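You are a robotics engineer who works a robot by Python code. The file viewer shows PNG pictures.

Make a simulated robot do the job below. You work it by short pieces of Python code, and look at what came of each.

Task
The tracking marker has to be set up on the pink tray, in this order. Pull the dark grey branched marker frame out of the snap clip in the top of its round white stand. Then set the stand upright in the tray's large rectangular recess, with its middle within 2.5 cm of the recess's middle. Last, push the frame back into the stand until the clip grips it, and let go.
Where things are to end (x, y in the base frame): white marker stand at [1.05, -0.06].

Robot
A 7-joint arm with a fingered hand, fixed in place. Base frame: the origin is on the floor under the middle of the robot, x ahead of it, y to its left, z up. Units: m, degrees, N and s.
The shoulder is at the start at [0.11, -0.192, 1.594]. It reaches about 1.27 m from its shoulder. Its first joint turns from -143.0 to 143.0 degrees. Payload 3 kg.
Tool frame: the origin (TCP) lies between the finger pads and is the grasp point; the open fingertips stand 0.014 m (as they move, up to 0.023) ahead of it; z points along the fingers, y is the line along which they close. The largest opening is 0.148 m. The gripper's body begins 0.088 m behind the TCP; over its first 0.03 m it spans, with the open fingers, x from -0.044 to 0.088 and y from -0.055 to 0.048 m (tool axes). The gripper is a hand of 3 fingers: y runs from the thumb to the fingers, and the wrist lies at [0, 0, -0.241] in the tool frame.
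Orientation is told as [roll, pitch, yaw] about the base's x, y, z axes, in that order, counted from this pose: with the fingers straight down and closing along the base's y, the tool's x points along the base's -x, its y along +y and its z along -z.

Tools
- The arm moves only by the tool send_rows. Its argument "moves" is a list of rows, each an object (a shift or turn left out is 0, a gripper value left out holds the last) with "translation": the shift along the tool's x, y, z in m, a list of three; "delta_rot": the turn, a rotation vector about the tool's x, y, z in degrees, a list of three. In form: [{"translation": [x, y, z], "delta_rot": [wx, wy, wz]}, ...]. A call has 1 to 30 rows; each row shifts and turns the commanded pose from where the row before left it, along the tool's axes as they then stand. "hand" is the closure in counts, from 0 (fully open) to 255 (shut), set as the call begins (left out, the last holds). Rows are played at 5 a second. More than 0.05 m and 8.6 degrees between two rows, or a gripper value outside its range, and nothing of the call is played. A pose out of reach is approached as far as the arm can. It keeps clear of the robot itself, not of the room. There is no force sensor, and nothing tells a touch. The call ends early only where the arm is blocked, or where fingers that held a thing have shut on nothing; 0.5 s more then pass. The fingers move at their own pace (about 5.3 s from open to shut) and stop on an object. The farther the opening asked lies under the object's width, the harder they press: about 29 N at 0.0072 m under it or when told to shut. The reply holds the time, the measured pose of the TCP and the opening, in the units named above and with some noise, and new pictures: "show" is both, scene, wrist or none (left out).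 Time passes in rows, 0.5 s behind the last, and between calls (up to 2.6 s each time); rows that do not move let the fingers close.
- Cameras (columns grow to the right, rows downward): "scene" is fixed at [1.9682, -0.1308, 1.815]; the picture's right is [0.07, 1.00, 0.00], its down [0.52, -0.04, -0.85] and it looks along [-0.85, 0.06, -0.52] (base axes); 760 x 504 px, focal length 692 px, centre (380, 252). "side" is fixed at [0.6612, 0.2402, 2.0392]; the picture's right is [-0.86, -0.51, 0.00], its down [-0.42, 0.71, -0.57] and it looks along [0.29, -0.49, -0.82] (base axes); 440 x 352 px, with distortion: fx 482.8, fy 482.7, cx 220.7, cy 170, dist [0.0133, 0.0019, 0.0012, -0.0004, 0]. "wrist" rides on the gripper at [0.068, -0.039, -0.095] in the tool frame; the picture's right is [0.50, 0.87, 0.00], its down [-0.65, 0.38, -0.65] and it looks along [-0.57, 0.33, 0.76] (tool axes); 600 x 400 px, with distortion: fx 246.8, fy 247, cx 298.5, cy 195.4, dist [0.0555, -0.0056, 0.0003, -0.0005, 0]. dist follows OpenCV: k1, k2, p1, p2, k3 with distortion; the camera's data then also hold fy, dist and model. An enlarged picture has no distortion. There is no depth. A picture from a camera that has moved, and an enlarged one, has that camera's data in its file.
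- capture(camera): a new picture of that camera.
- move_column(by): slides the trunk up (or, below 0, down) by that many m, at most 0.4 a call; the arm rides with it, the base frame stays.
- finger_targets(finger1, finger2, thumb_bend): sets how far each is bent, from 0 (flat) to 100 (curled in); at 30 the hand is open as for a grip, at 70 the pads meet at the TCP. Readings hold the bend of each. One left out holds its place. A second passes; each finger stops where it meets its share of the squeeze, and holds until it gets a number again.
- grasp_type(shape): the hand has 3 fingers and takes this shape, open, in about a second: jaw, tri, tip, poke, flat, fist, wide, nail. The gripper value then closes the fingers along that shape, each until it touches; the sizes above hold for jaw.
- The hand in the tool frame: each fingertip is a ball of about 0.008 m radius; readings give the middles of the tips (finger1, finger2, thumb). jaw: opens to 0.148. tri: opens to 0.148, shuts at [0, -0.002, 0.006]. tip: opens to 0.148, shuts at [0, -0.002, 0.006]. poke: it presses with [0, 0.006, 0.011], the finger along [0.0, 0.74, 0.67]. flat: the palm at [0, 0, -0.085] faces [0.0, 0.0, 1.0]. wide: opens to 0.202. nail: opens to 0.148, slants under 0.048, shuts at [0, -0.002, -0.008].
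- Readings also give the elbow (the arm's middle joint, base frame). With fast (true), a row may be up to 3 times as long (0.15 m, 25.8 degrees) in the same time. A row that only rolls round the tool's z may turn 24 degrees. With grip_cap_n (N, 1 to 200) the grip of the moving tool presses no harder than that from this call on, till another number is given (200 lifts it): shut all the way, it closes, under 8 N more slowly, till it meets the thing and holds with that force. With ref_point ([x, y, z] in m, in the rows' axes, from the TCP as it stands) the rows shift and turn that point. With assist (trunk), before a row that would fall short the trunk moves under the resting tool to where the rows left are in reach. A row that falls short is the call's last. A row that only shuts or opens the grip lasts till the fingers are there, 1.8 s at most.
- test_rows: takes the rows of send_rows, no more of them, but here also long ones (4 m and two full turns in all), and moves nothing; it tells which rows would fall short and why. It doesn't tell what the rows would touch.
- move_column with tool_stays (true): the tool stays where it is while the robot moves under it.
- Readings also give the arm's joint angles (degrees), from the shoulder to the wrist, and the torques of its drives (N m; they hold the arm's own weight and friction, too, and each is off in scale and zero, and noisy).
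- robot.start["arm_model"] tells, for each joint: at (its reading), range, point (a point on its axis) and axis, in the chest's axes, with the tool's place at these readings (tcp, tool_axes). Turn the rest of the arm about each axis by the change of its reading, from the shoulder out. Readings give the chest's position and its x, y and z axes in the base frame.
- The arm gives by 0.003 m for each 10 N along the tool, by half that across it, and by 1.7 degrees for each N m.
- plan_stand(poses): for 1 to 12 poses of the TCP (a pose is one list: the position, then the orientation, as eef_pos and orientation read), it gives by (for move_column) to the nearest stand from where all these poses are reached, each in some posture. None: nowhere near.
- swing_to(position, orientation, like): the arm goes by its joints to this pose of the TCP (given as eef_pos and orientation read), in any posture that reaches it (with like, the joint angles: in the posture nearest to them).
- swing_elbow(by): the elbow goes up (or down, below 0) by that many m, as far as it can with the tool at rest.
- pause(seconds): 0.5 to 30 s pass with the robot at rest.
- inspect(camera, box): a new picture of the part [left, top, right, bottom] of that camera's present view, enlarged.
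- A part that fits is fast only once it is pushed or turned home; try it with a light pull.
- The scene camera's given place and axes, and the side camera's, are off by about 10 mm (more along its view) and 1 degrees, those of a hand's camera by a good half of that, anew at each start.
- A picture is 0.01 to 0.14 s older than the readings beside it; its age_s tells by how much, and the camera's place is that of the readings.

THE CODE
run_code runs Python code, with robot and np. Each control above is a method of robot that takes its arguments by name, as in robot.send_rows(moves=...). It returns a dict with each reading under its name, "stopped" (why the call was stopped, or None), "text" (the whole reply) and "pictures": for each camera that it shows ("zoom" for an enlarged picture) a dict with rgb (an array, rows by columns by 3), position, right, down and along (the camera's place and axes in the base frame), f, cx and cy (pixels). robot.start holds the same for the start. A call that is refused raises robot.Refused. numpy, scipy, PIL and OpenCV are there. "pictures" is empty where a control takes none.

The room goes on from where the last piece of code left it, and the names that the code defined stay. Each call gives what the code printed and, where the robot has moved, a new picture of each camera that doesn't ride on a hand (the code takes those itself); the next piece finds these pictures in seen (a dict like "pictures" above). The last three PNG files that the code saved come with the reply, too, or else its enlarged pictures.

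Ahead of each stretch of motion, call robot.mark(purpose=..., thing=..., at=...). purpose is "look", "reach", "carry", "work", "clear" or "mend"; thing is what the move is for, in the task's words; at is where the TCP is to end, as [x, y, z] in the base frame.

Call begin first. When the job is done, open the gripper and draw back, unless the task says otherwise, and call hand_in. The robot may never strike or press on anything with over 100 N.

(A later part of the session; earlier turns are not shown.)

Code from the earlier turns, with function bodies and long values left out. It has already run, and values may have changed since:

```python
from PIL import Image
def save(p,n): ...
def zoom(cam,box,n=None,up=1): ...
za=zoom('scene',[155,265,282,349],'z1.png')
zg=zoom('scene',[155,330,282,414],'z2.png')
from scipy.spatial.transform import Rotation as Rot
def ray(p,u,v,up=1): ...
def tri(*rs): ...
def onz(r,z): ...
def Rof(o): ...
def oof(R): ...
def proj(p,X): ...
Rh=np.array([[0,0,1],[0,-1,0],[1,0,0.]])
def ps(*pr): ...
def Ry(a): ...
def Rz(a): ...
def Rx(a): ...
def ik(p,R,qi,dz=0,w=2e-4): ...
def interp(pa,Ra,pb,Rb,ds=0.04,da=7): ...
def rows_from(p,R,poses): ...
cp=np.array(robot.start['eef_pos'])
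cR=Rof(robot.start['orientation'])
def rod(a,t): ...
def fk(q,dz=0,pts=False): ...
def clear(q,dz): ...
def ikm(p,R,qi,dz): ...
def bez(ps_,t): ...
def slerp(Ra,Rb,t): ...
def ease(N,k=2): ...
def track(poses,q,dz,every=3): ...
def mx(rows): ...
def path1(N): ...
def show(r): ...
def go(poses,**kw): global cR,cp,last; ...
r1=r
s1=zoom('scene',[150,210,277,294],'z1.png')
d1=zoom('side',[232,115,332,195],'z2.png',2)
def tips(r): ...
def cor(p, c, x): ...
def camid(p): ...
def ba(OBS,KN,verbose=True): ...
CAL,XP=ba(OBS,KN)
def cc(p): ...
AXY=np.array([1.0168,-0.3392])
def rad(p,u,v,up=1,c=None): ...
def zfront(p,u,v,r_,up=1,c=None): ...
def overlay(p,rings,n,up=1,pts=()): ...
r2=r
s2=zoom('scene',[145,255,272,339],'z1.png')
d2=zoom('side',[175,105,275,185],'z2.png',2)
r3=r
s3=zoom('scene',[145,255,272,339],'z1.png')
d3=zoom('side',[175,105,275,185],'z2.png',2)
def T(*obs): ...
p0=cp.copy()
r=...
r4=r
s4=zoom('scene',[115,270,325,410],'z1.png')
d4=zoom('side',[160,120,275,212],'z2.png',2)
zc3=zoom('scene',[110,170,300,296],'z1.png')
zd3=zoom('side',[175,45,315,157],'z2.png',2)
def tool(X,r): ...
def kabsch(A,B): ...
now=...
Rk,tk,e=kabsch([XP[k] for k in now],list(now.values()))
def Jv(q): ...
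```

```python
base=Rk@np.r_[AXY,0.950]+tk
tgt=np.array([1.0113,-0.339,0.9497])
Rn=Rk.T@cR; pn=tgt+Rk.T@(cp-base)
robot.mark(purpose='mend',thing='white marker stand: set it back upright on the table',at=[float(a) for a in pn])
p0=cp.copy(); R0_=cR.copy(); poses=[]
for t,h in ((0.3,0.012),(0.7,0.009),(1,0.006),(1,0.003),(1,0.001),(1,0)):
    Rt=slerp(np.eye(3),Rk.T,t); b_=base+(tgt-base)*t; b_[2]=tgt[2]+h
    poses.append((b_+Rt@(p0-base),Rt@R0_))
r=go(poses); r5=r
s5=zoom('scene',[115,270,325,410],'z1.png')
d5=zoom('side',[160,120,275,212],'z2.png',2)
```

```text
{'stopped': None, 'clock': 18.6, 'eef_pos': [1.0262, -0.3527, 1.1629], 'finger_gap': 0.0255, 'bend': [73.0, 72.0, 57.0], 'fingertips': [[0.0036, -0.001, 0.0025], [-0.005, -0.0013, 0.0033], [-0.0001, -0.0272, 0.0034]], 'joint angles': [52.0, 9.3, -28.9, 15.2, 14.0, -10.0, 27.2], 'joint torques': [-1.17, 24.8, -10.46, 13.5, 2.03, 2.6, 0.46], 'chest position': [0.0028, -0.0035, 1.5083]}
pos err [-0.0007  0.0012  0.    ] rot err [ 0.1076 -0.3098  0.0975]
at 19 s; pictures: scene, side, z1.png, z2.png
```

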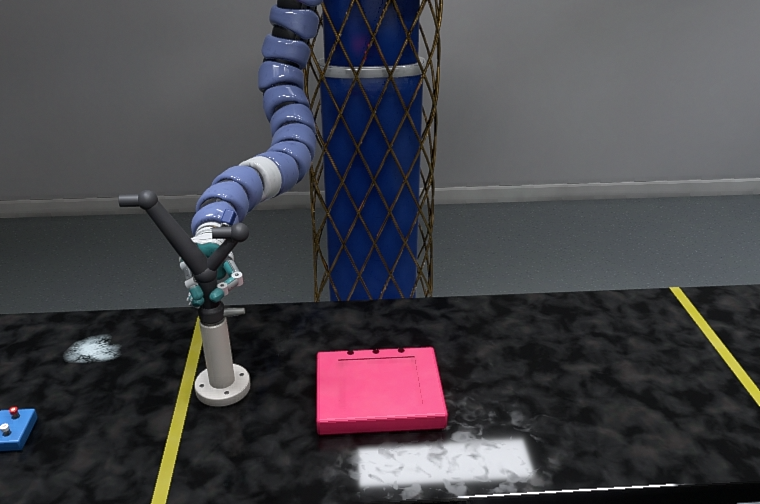

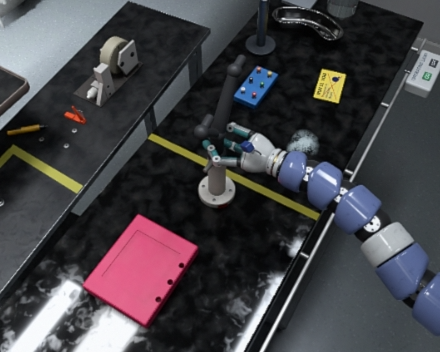

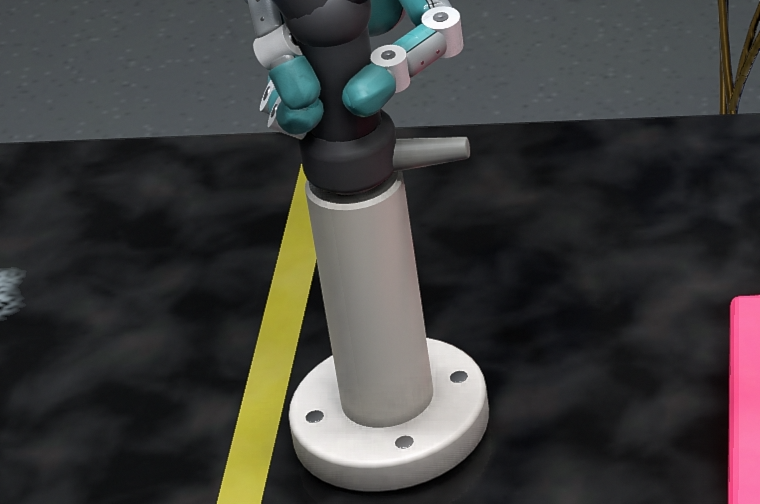

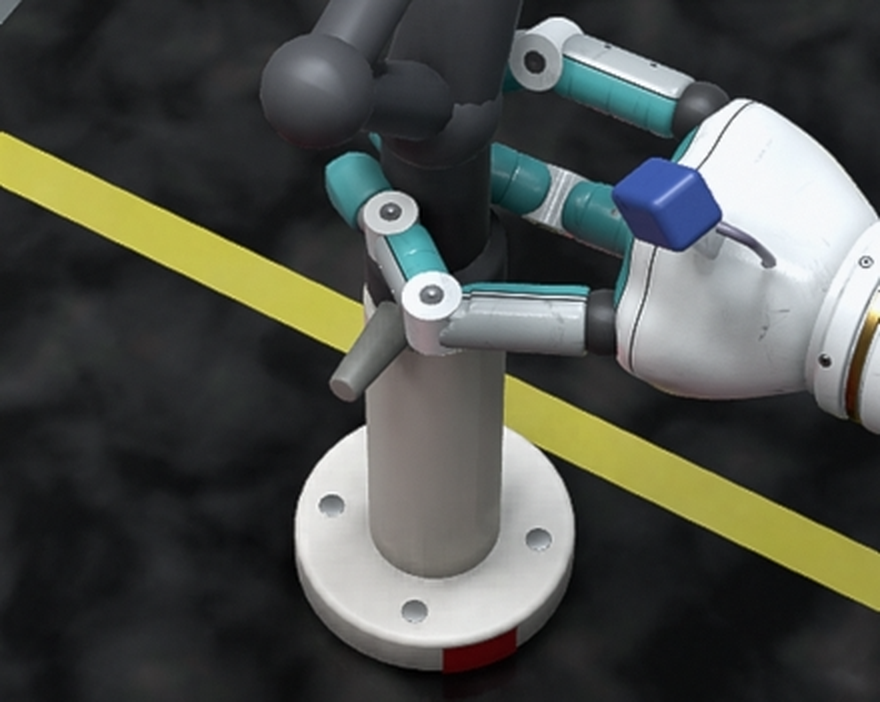

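```python
for n,a,b in [('sh1',(s5,404.5,442,1),(d5,331,505.5,2)),('sh2',(s5,459,376.5,1),(d5,414,610.5,2)),('pintip',(s5,467,148,1),(d5,342,389,2))]:
    X,e=T(a,b); print(n,X,e,(X-XP[n])*1000)
RO=Rx(-46)@Rh
SX=np.array([1.011,-0.339])
p0=cp+[0,-0.004,-0.0007]; R0_=cR.copy()
pO=np.array([0.966,SX[1]+0.0188-0.0008,1.0413-0.0012])
posesA=[(cp+[0,0,-0.0007],cR)]*4+[(cp+[0,-0.001*i,-0.0007],cR) for i in (1,2,3,4)]
posesB=[]
for t in ease(16,2):
    s_=np.clip((t-0.3)/0.7,0,1); s_=s_*s_*(3-2*s_)
    posesB.append((bez([p0,p0+[-0.06,0,0.004],p0+[-0.085,0,0.004],pO+[-0.02,0,0.01],pO],t),slerp(R0_,RO,s_)))
rows=rows_from(cp,cR,posesA+posesB); print(mx(rows)); print(robot.test_rows(moves=rows)['text'])
q=track(posesB,np.array(r5['joint angles']),0,every=1)
```

```text
sh1 [ 1.047  -0.3265  0.9705] 0.2 [-3.7956  0.2245  1.5682]
sh2 [ 1.001  -0.305   0.9703] 0.1 [-3.7778  0.3153  1.3888]
pintip [ 1.0119 -0.285   1.1189] 0.3 [-4.7143 -0.1624  1.3724]
(np.float64(0.0162), np.float64(6.86))
every row is in reach
fingertips at the last pose, as now bent (base frame): [[0.969, -0.316, 1.044], [0.97, -0.323, 1.037], [0.969, -0.301, 1.022]]
0 [ 1.021 -0.358  1.163] [ 1.   -0.01 -0.07] [ 41.  10. -21.  18.  18. -11.  37.] 0.0 0.22
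1 [ 1.011 -0.358  1.163] [ 1.   -0.01 -0.07] [ 35.  10. -18.  19.  20. -12.  41.] 0.0 0.219
2 [ 0.997 -0.358  1.163] [ 1.   -0.01 -0.07] [ 32.   9. -15.  21.  21. -13.  45.] 0.0 0.219
3 [ 0.985 -0.357  1.161] [ 1.   -0.01 -0.07] [ 30.   9. -13.  22.  22. -13.  47.] 0.0 0.218
4 [ 0.975 -0.355  1.157] [ 1.   -0.01 -0.07] [ 29.   8. -13.  22.  22. -13.  47.] 0.0 0.214
5 [ 0.967 -0.353  1.15 ] [ 1.   -0.01 -0.07] [ 29.   8. -13.  23.  23. -13.  45.] 0.0 0.207
6 [ 0.961 -0.35   1.141] [ 1.   -0.01 -0.06] [ 29.   8. -12.  23.  24. -13.  41.] 0.0 0.197
7 [ 0.956 -0.346  1.129] [ 1.   -0.01 -0.06] [ 29.   7. -13.  23.  26. -12.  34.] 0.0 0.184
8 [ 0.953 -0.342  1.115] [ 1.   -0.01 -0.05] [ 28.   7. -12.  22.  29. -12.  25.] 0.0 0.169
9 [ 0.952 -0.338  1.101] [ 1.   -0.01 -0.04] [ 28.   7. -11.  22.  33. -11.  15.] 0.0 0.152
10 [ 0.952 -0.333  1.085] [ 1.   -0.01 -0.02] [ 26.   7. -10.  21.  38.  -9.   6.] 0.0 0.134
11 [ 0.954 -0.328  1.07 ] [ 1.   -0.01 -0.01] [23.  7. -8. 20. 45. -8. -3.] 0.0 0.118
12 [ 0.957 -0.325  1.056] [ 1.   -0.   -0.01] [ 21.   7.  -6.  20.  52.  -7. -12.] 0.0 0.103
13 [ 0.961 -0.322  1.046] [ 1. -0. -0.] [ 22.   7.  -6.  19.  58.  -7. -24.] 0.0 0.091
14 [ 0.964 -0.321  1.041] [ 1. -0. -0.] [ 23.   7.  -7.  18.  61.  -7. -28.] 0.0 0.086
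15 [ 0.966 -0.321  1.04 ] [1. 0. 0.] [ 24.   7.  -8.  18.  61.  -7. -31.] 0.0 0.085
at 19 s; pictures: scene, side
```

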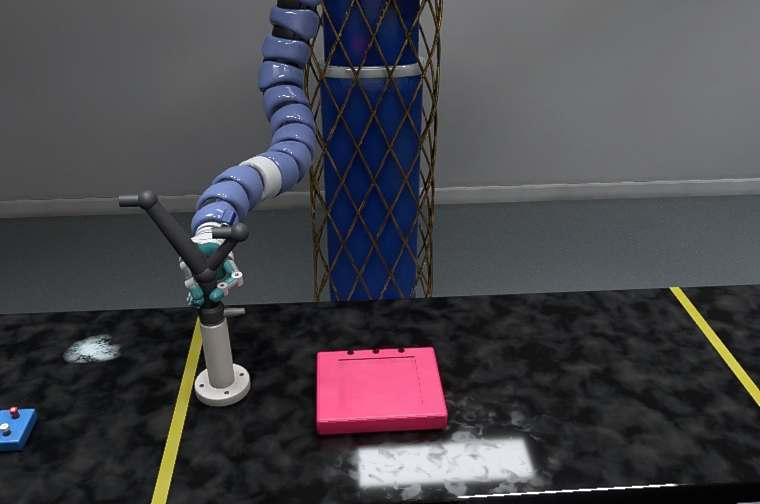

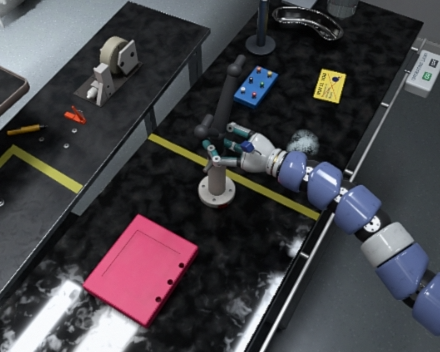

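```python
q=np.array(r5['joint angles'])
for p,R in posesB: q,e=ik(p,R,q,0,w=2e-5)
print(q,e,clear(q,0)); print(fk(q,0,True)[8:])
p0=cp.copy()
r=go([(p0+[0,0,-0.001],cR),(p0+[0,0,-0.0018],cR)])
robot.mark(purpose='clear',thing='dark grey branched marker frame',at=[0.96,-0.35,1.14])
p0=cp.copy()
r=go([(p0,cR)]+[(p0+[0,-0.001*i,0],cR) for i in (1,2,3,4)]+[(p0+[0,-0.004,0],cR)]*2,hand=83); r6=r
s6=zoom('scene',[115,270,325,410],'z1.png')
d6=zoom('side',[160,120,275,212],'z2.png',2)
```

```text
[ 37.813    6.537  -17.1801  16.9143  56.0929  -8.4856 -44.0221] 2.5518990334177078e-08 0.08513483197206317
[[ 0.363  -0.201   1.0553]
 [ 0.4374 -0.2227  1.0368]
 [ 0.5092 -0.2568  1.038 ]
 [ 0.5702 -0.2861  1.039 ]
 [ 0.6465 -0.3093  1.0398]
 [ 0.7253 -0.321   1.0402]
 [ 0.7853 -0.321   1.0401]]
{'stopped': None, 'clock': 19.2, 'eef_pos': [1.0257, -0.3527, 1.1624], 'finger_gap': 0.0255, 'bend': [73.0, 72.0, 57.0], 'fingertips': [[0.0036, -0.001, 0.0025], [-0.005, -0.0013, 0.0033], [-0.0001, -0.0272, 0.0034]], 'joint angles': [52.0, 9.3, -28.9, 15.2, 14.2, -10.0, 27.1], 'joint torques': [-0.49, 19.29, -8.64, 7.65, 1.29, 1.16, 0.44], 'chest position': [0.0025, -0.0034, 1.5084]}
pos err [-0.0012  0.0012  0.0013] rot err [ 0.1081 -0.2078  0.0967]
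{'stopped': None, 'clock': 21.4, 'eef_pos': [1.0266, -0.3576, 1.1612], 'finger_gap': 0.0999, 'bend': [43.0, 43.0, 43.0], 'fingertips': [[0.0503, 0.0291, 0.0059], [-0.05, 0.0291, 0.0061], [0.0004, -0.0573, 0.0054]], 'joint angles': [52.2, 9.4, -28.7, 15.1, 14.7, -10.0, 27.2], 'joint torques': [-0.85, 16.37, -6.63, 3.96, 0.89, 0.32, 0.42], 'chest position': [0.0022, -0.0033, 1.5084]}
pos err [-0.0003  0.0003  0.0001] rot err [ 0.2059 -0.0886  0.1924]
at 21 s; pictures: scene, side, z1.png, z2.png
```

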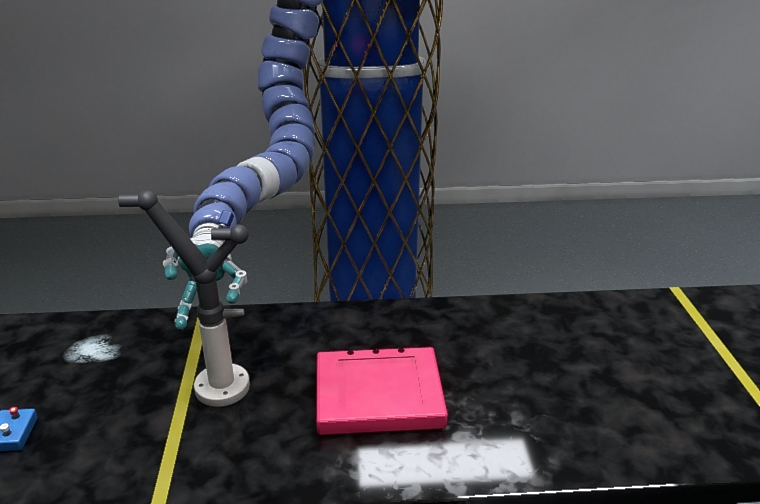

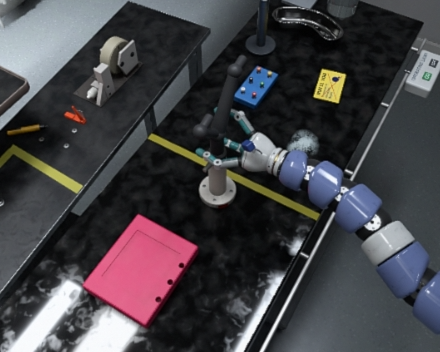

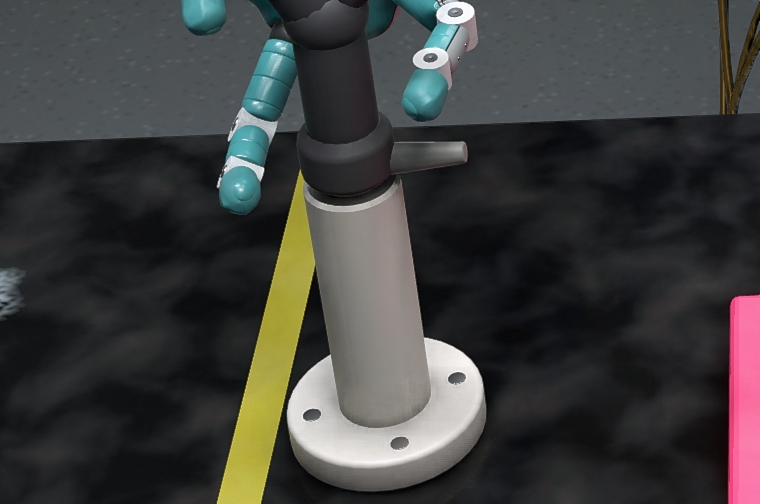

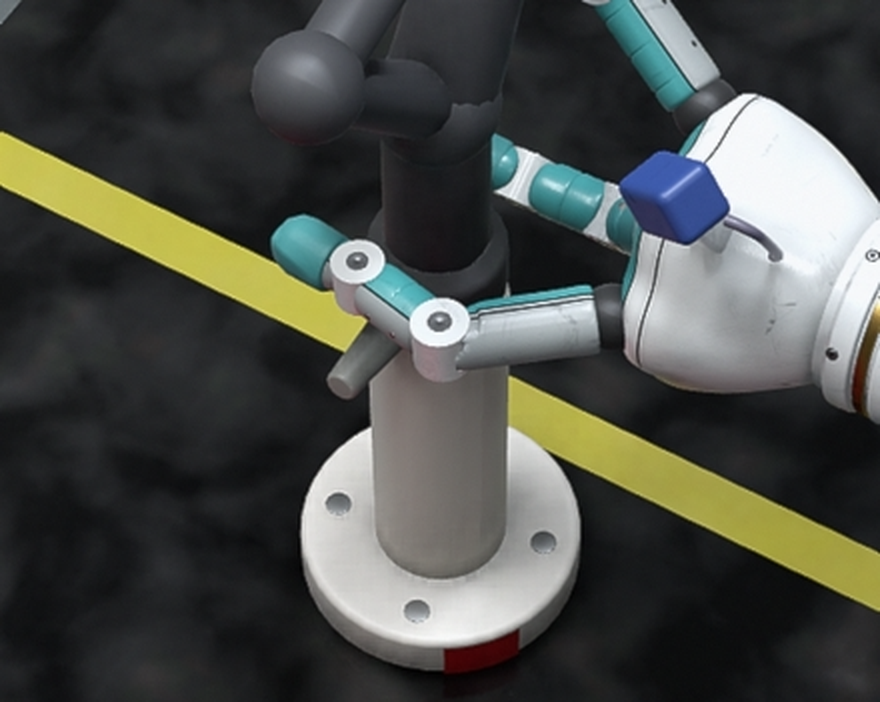

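```python
a=T((s6,400,443,1),(d6,338,503.5,2)); b=T((s6,456.5,378,1),(d6,417,610.5,2)); pin=T((s6,465,153,1),(d6,340,386,2))
c4=onz(ray(cc(s6),311.5,415),0.9689); c3=onz(ray(cc(d6),543,542,2),0.9689)
print(a,b,pin,c3,c4)
SX=np.mean([a[0],b[0],c3,c4],0)[:2]; print(SX)
pO=np.array([0.968,SX[1]+0.0188-0.0005,1.0413-0.0008])
robot.mark(purpose='reach',thing='white marker stand: hold its column, one finger under the marker frame',at=[float(SX[0]-0.007),float(pO[1]),float(pO[2])])
p0=cp.copy(); R0_=cR.copy(); posesB=[]
for t in ease(16,2):
    s_=np.clip((t-0.3)/0.7,0,1); s_=s_*s_*(3-2*s_)
    posesB.append((bez([p0,p0+[-0.06,0,0.004],p0+[-0.085,0,0.004],pO+[-0.02,0,0.01],pO],t),slerp(R0_,RO,s_)))
r=go(posesB,show='wrist'); r7=r
print(tips(r)-np.r_[SX,0])
s7=zoom('scene',[115,270,325,410],'z1.png')
d7=zoom('side',[175,120,290,212],'z2.png',2)
Image.fromarray(r['pictures']['wrist']['rgb']).resize((1200,800),Image.LANCZOS).save('z3.png')
print(proj(cc(s7),tips(r)),2*proj(cc(d7),tips(r)))
```

```text
(array([ 1.0459, -0.3291,  0.969 ]), np.float64(0.1)) (array([ 1.0005, -0.3064,  0.9689]), np.float64(0.2)) (array([ 1.0136, -0.2862,  1.1174]), np.float64(0.0)) [ 0.9776 -0.3513  0.9689] [ 1.0228 -0.375   0.9689]
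[ 1.0117 -0.3405]
{'stopped': None, 'clock': 25.8, 'eef_pos': [0.9675, -0.3216, 1.043], 'finger_gap': 0.0999, 'bend': [43.0, 43.0, 43.0], 'fingertips': [[0.0503, 0.0291, 0.0059], [-0.05, 0.0291, 0.0061], [0.0004, -0.0573, 0.0054]], 'joint angles': [21.9, 7.5, -6.4, 18.3, 60.3, -6.3, -27.0], 'joint torques': [-0.5, 18.18, -1.15, 6.56, 0.53, 0.26, 0.34], 'chest position': [0.0027, -0.002, 1.5061]}
pos err [-0.0005  0.0006  0.0025] rot err [ 0.2001  0.0716 -0.0304]
[[-0.0382  0.0346  1.0989]
 [-0.0382 -0.0373  1.029 ]
 [-0.0388  0.0591  1.0022]]
[[435.9628 136.1434]
 [304.7215 256.2422]
 [505.664  288.9599]] [[372.873  429.7214]
 [482.0252 392.2632]
 [335.0801 651.1285]]
at 26 s; pictures: scene, side, z1.png, z2.png, z3.png
```

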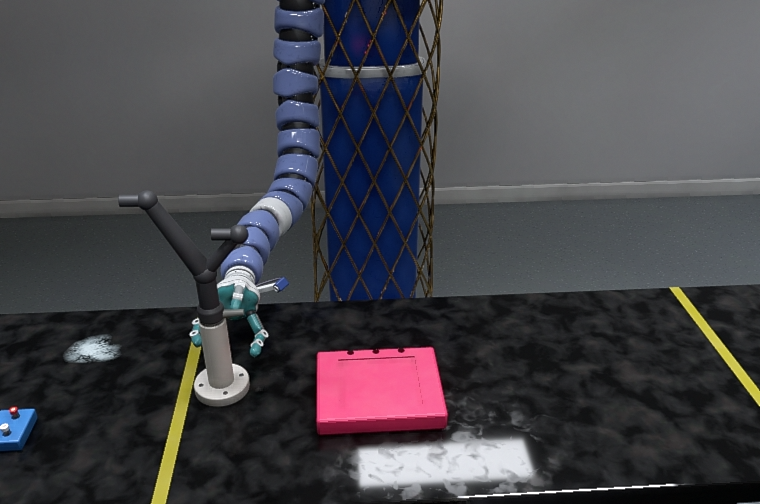

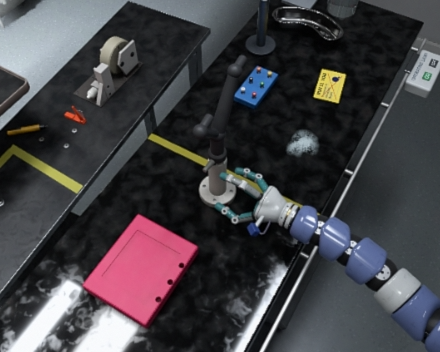

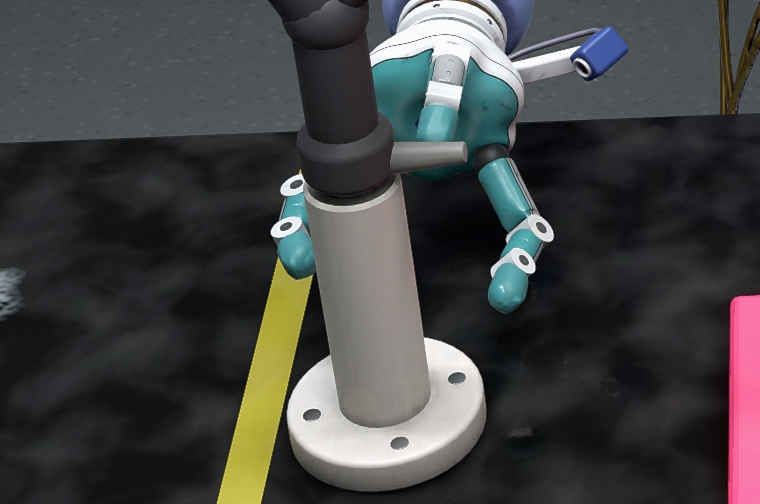

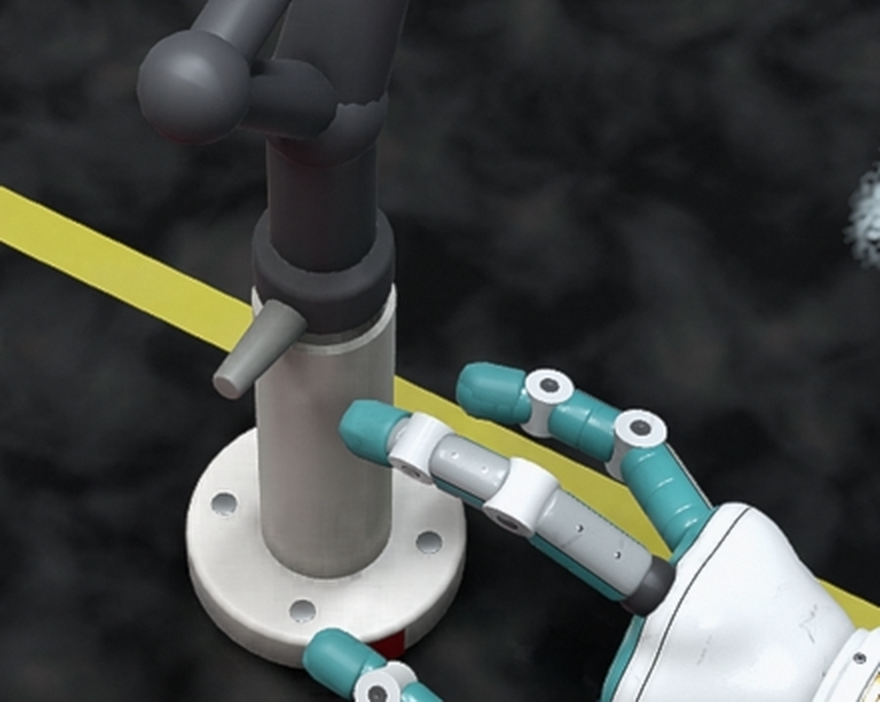

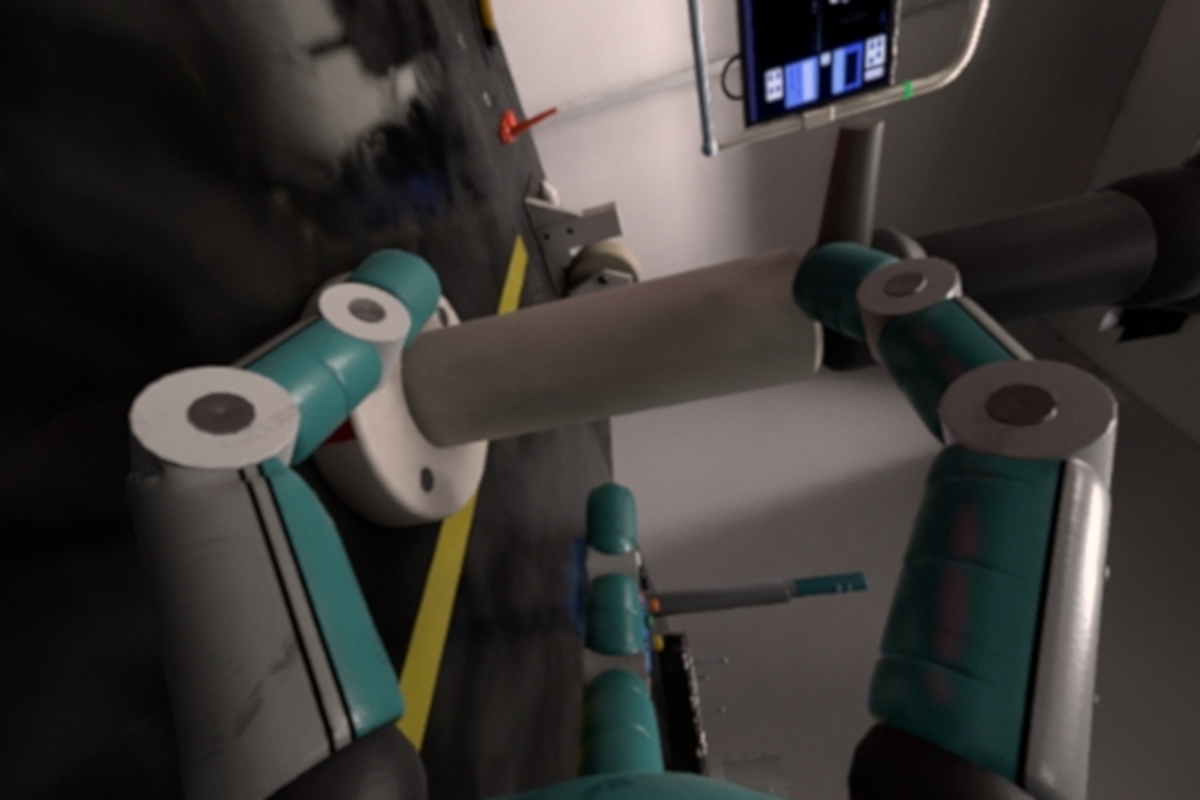

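```python
RO4=Ry(4)@RO
p0=cp.copy(); pn=np.array([1.0065,cp[1]+0.0003,cp[2]-0.0012])
r=go([(p0+(pn-p0)*t,slerp(RO,RO4,t)) for t in ease(6,2)],show='wrist'); r8=r
print(tips(r)-np.r_[SX,0])
s8=zoom('scene',[115,270,325,410],'z1.png')
d8=zoom('side',[160,120,275,212],'z2.png',2)
Image.fromarray(r['pictures']['wrist']['rgb']).resize((1200,800),Image.LANCZOS).save('z3.png')
```

```text
{'stopped': None, 'clock': 27.4, 'eef_pos': [1.0053, -0.3209, 1.0414], 'finger_gap': 0.0999, 'bend': [43.0, 43.0, 43.0], 'fingertips': [[0.0503, 0.0291, 0.0059], [-0.05, 0.0291, 0.0061], [0.0004, -0.0573, 0.0054]], 'joint angles': [24.4, 9.5, -8.7, 16.4, 47.8, -6.4, -18.9], 'joint torques': [-0.41, 18.72, -1.8, 6.27, 0.72, 0.55, 0.36], 'chest position': [0.0029, -0.0021, 1.5061]}
pos err [-0.0012  0.001   0.0021] rot err [ 0.122  -0.1904 -0.2212]
[[ 0.0032  0.0354  1.0968]
 [-0.0015 -0.0366  1.0271]
 [-0.0036  0.0597  1.0003]]
at 27 s; pictures: scene, side, z1.png, z2.png, z3.png
```

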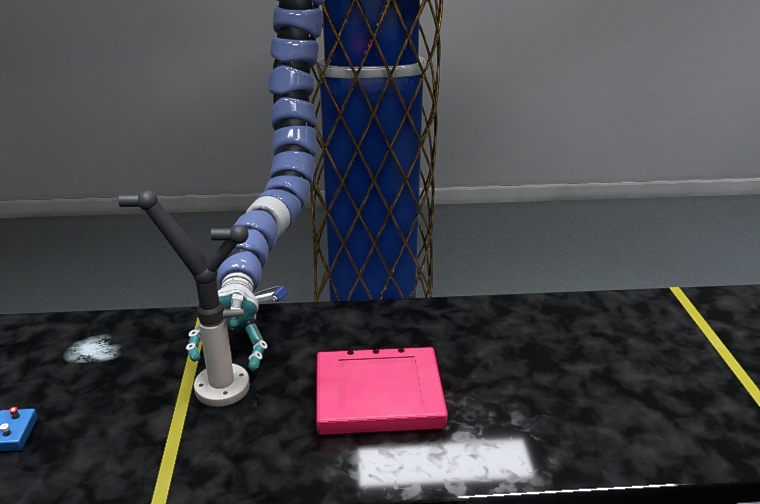

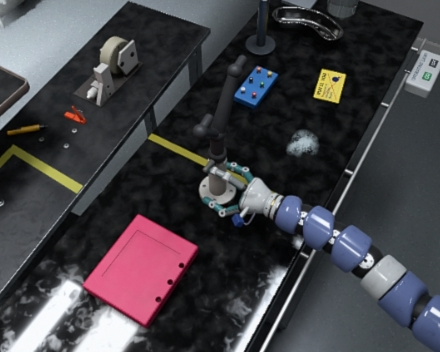

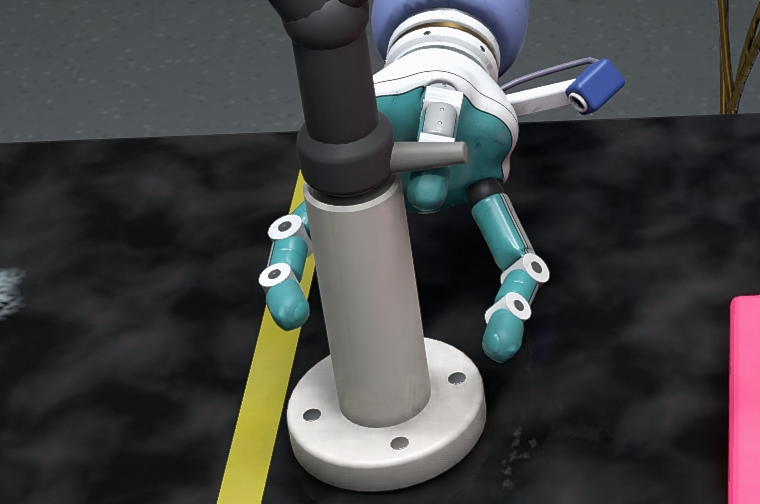

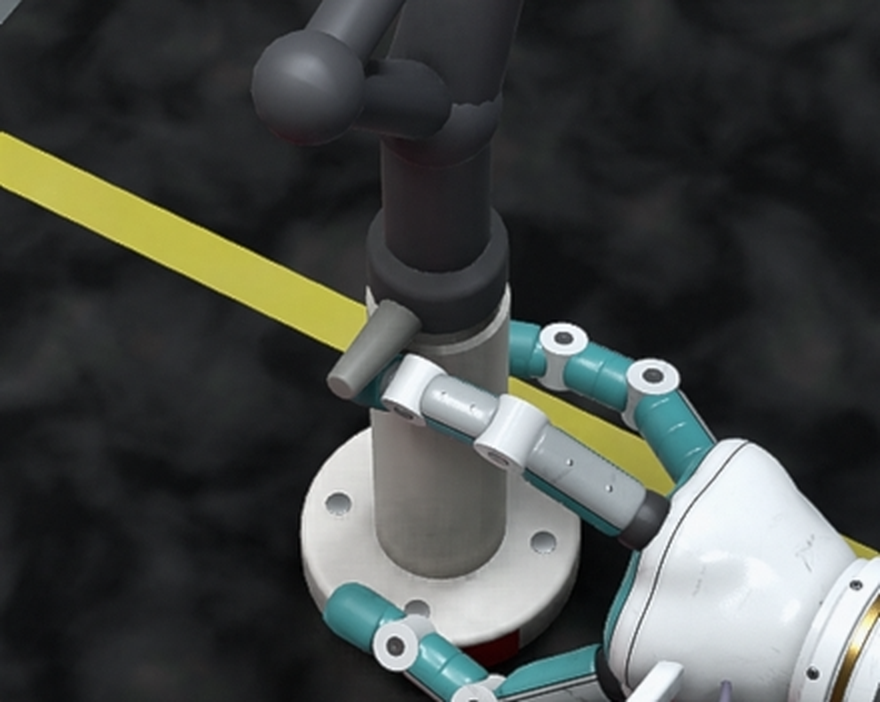

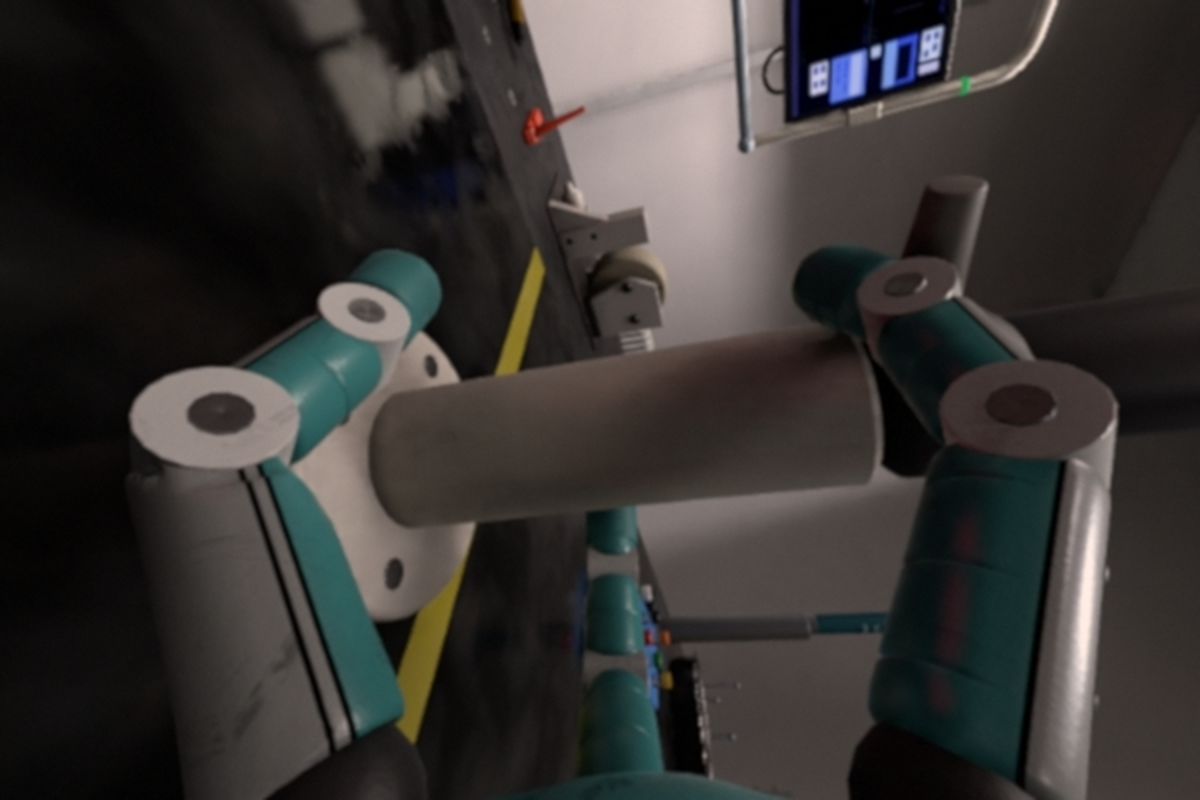

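```python
robot.mark(purpose='work',thing='hold the white stand and pull the marker frame up out of its snap clip',at=[float(a) for a in cp])
r=robot.finger_targets(finger2=51,thumb_bend=69); show(r); r9=r
print(tips(r)-np.r_[SX,0])
s9=zoom('scene',[115,270,325,410],'z1.png')
d9=zoom('side',[160,120,275,212],'z2.png',2)
Image.fromarray(robot.capture(camera='wrist')['pictures']['wrist']['rgb']).resize((1200,800),Image.LANCZOS).save('z3.png')
```

```text
{'stopped': None, 'clock': 28.8, 'eef_pos': [1.0057, -0.3214, 1.0431], 'finger_gap': 0.0462, 'bend': [43.0, 46.0, 72.0], 'fingertips': [[0.0517, 0.0289, 0.0058], [-0.0427, 0.029, 0.0059], [-0.0004, -0.0045, 0.0039]], 'joint angles': [24.6, 9.4, -8.8, 16.5, 47.3, -6.5, -18.7], 'joint torques': [-1.05, 23.14, -3.21, 10.34, 0.88, 0.5, 0.47], 'chest position': [0.0031, -0.0023, 1.5061]}
pos err [-0.0008  0.0005  0.0038] rot err [ 0.1268 -0.1186 -0.2518]
[[ 0.0037  0.036   1.0993]
 [-0.0009 -0.0318  1.0338]
 [-0.0023  0.0219  1.0393]]
at 29 s; pictures: scene, side, z1.png, z2.png, z3.png
```

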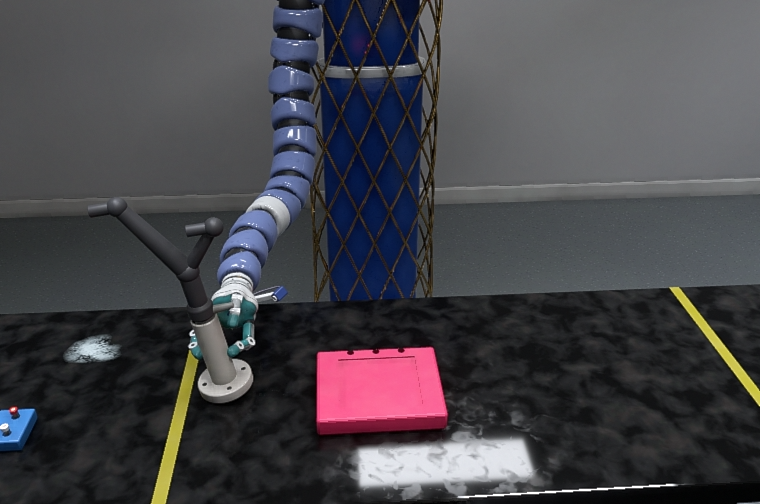

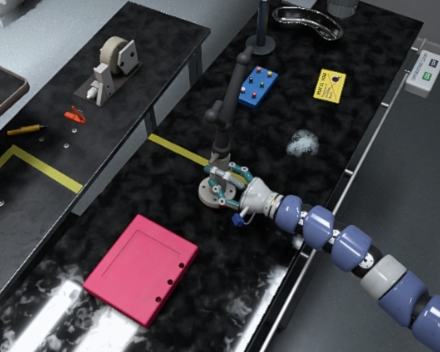

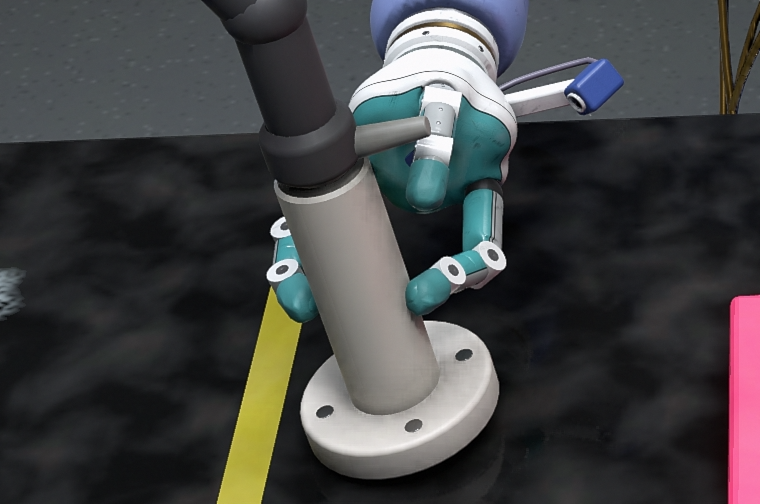

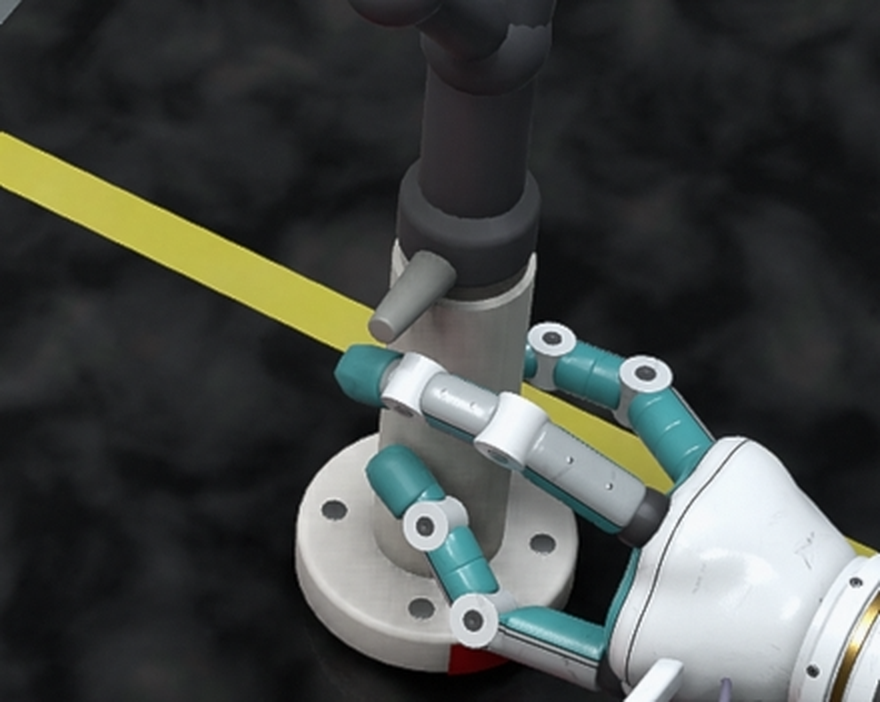

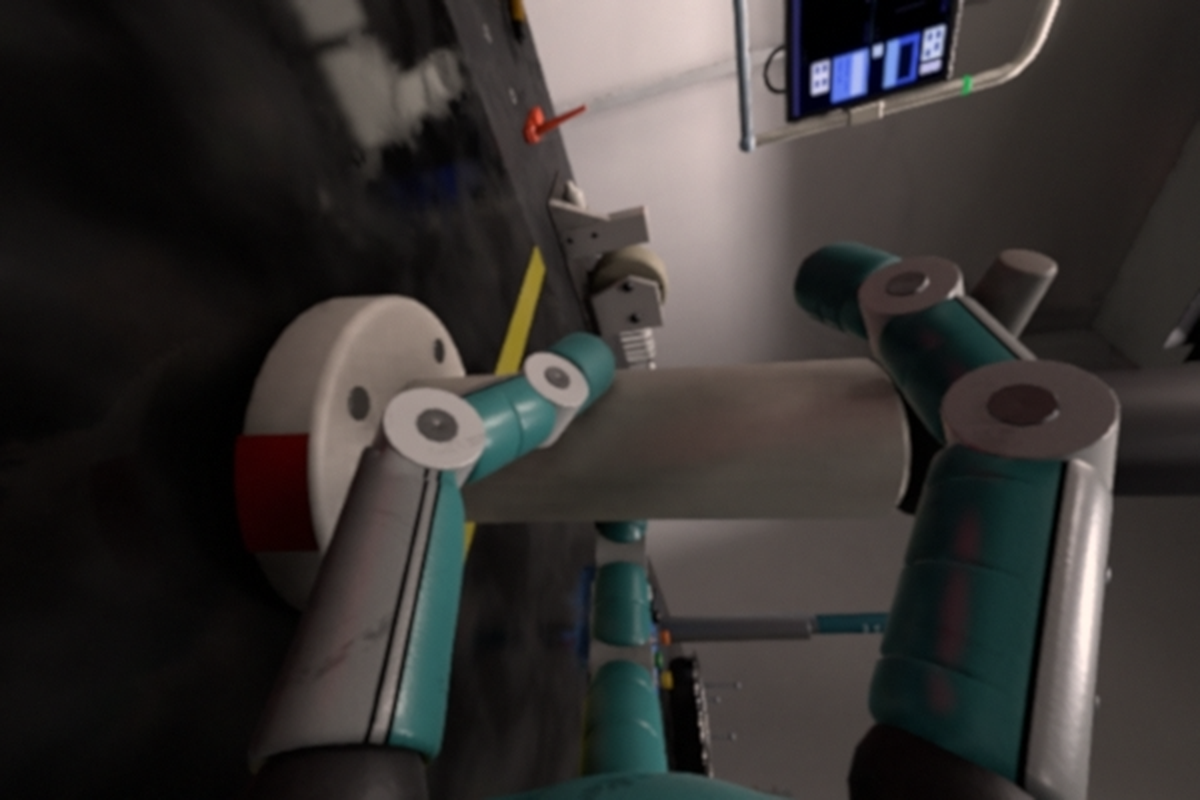

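```python
for n,a,b in [('sh1',(s9,414,425.5,1),(d9,334,509,2)),('sh2',(s9,464,355,1),(d9,421,608,2)),('pintip',(s9,428,125,1),(d9,380,330,2))]:
    print(n,T(a,b)[0]-np.r_[SX,0])
robot.mark(purpose='mend',thing='white marker stand: let it settle upright between the fingers',at=[float(a) for a in cp])
def look3(tag):
    s_=zoom('scene',[115,270,325,410],'z1.png'); d_=zoom('side',[160,120,275,212],'z2.png',2)
    w_=robot.capture(camera='wrist')['pictures']['wrist']; Image.fromarray(w_['rgb']).resize((1200,800),Image.LANCZOS).save('z3.png')
    globals()['s%s'%tag]=s_; globals()['d%s'%tag]=d_; globals()['w%s'%tag]=w_
r=robot.finger_targets(thumb_bend=67); show(r); r10=r
print(tips(r)-np.r_[SX,0]); look3(10)
```

```text
sh1 [0.0312 0.0185 0.9772]
sh2 [-0.0154  0.0384  0.9801]
pintip [-0.0029  0.0382  1.1308]
{'stopped': None, 'clock': 30.4, 'eef_pos': [1.0053, -0.3233, 1.0411], 'finger_gap': 0.0441, 'bend': [43.0, 46.0, 72.0], 'fingertips': [[0.0505, 0.0301, 0.0055], [-0.045, 0.0272, 0.0057], [0.0004, -0.0012, 0.0004]], 'joint angles': [24.5, 9.5, -8.7, 16.5, 47.4, -6.4, -18.8], 'joint torques': [-3.0, 16.98, -3.3, 3.64, 0.9, -1.53, 0.54], 'chest position': [0.0028, -0.0022, 1.5061]}
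pos err [-0.0012 -0.0014  0.0018] rot err [-0.1773 -0.1705 -0.2207]
[[ 0.0029  0.0327  1.0973]
 [-0.0017 -0.0342  1.0292]
 [-0.006   0.0183  1.0405]]
at 30 s; pictures: scene, side, z1.png, z2.png, z3.png
```

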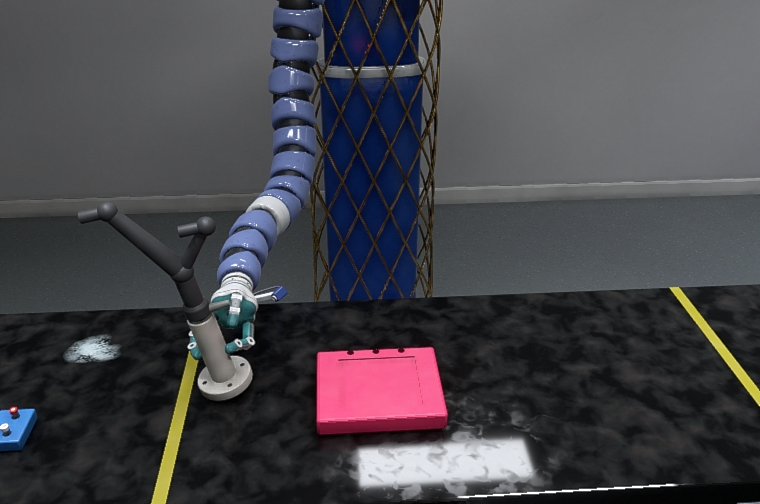

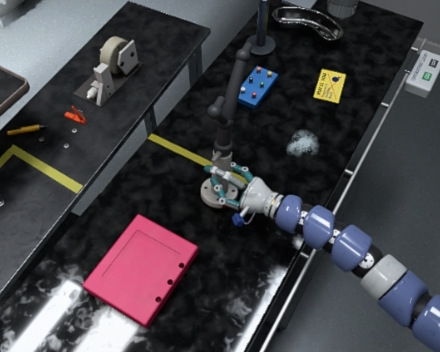

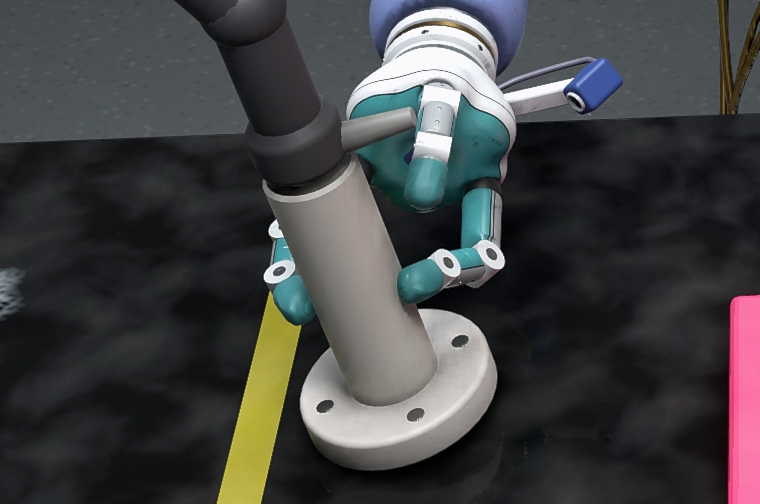

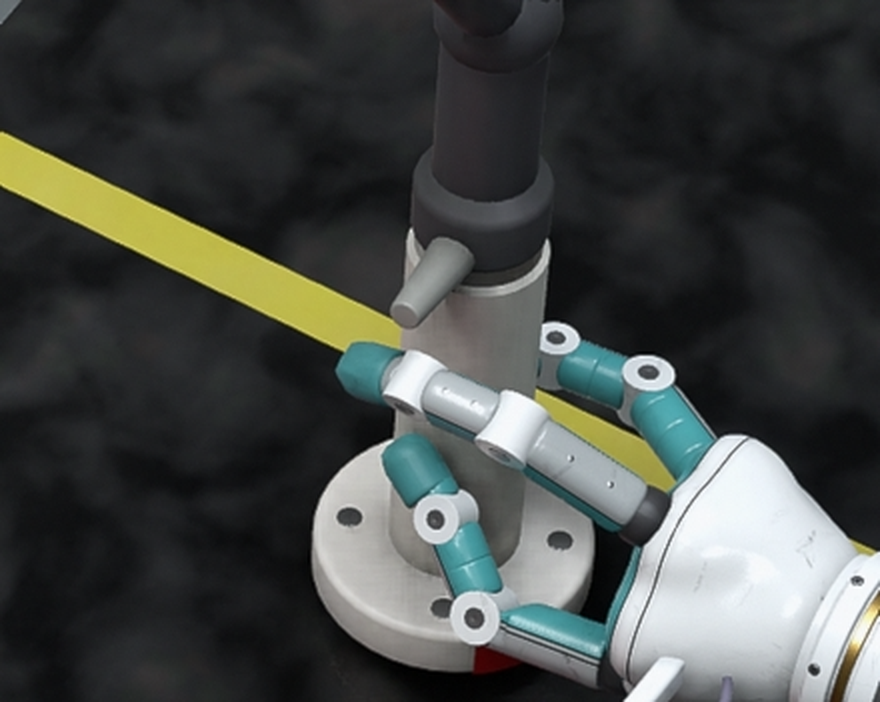

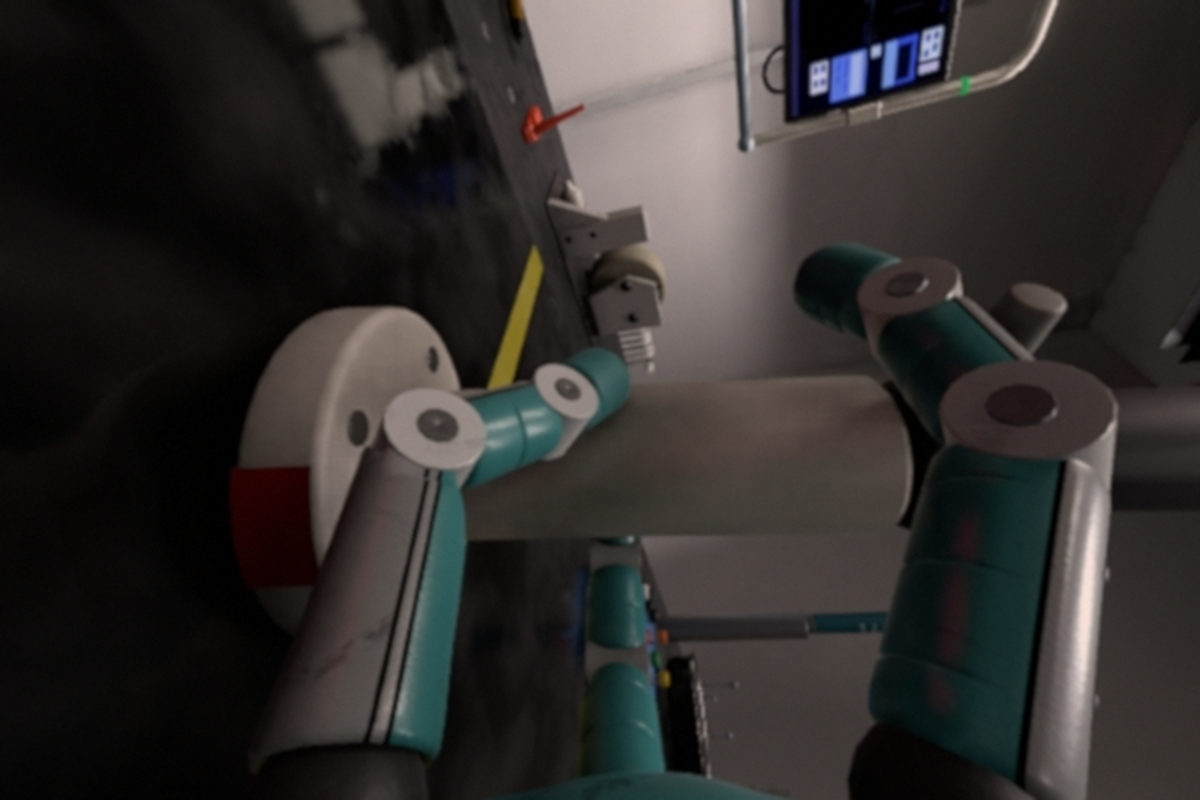

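```python
zc4=zoom('scene',[60,180,250,306],'z1.png')
zd4=zoom('side',[180,25,320,137],'z2.png',2)
```

```text
at 30 s; pictures: z1.png, z2.png
```

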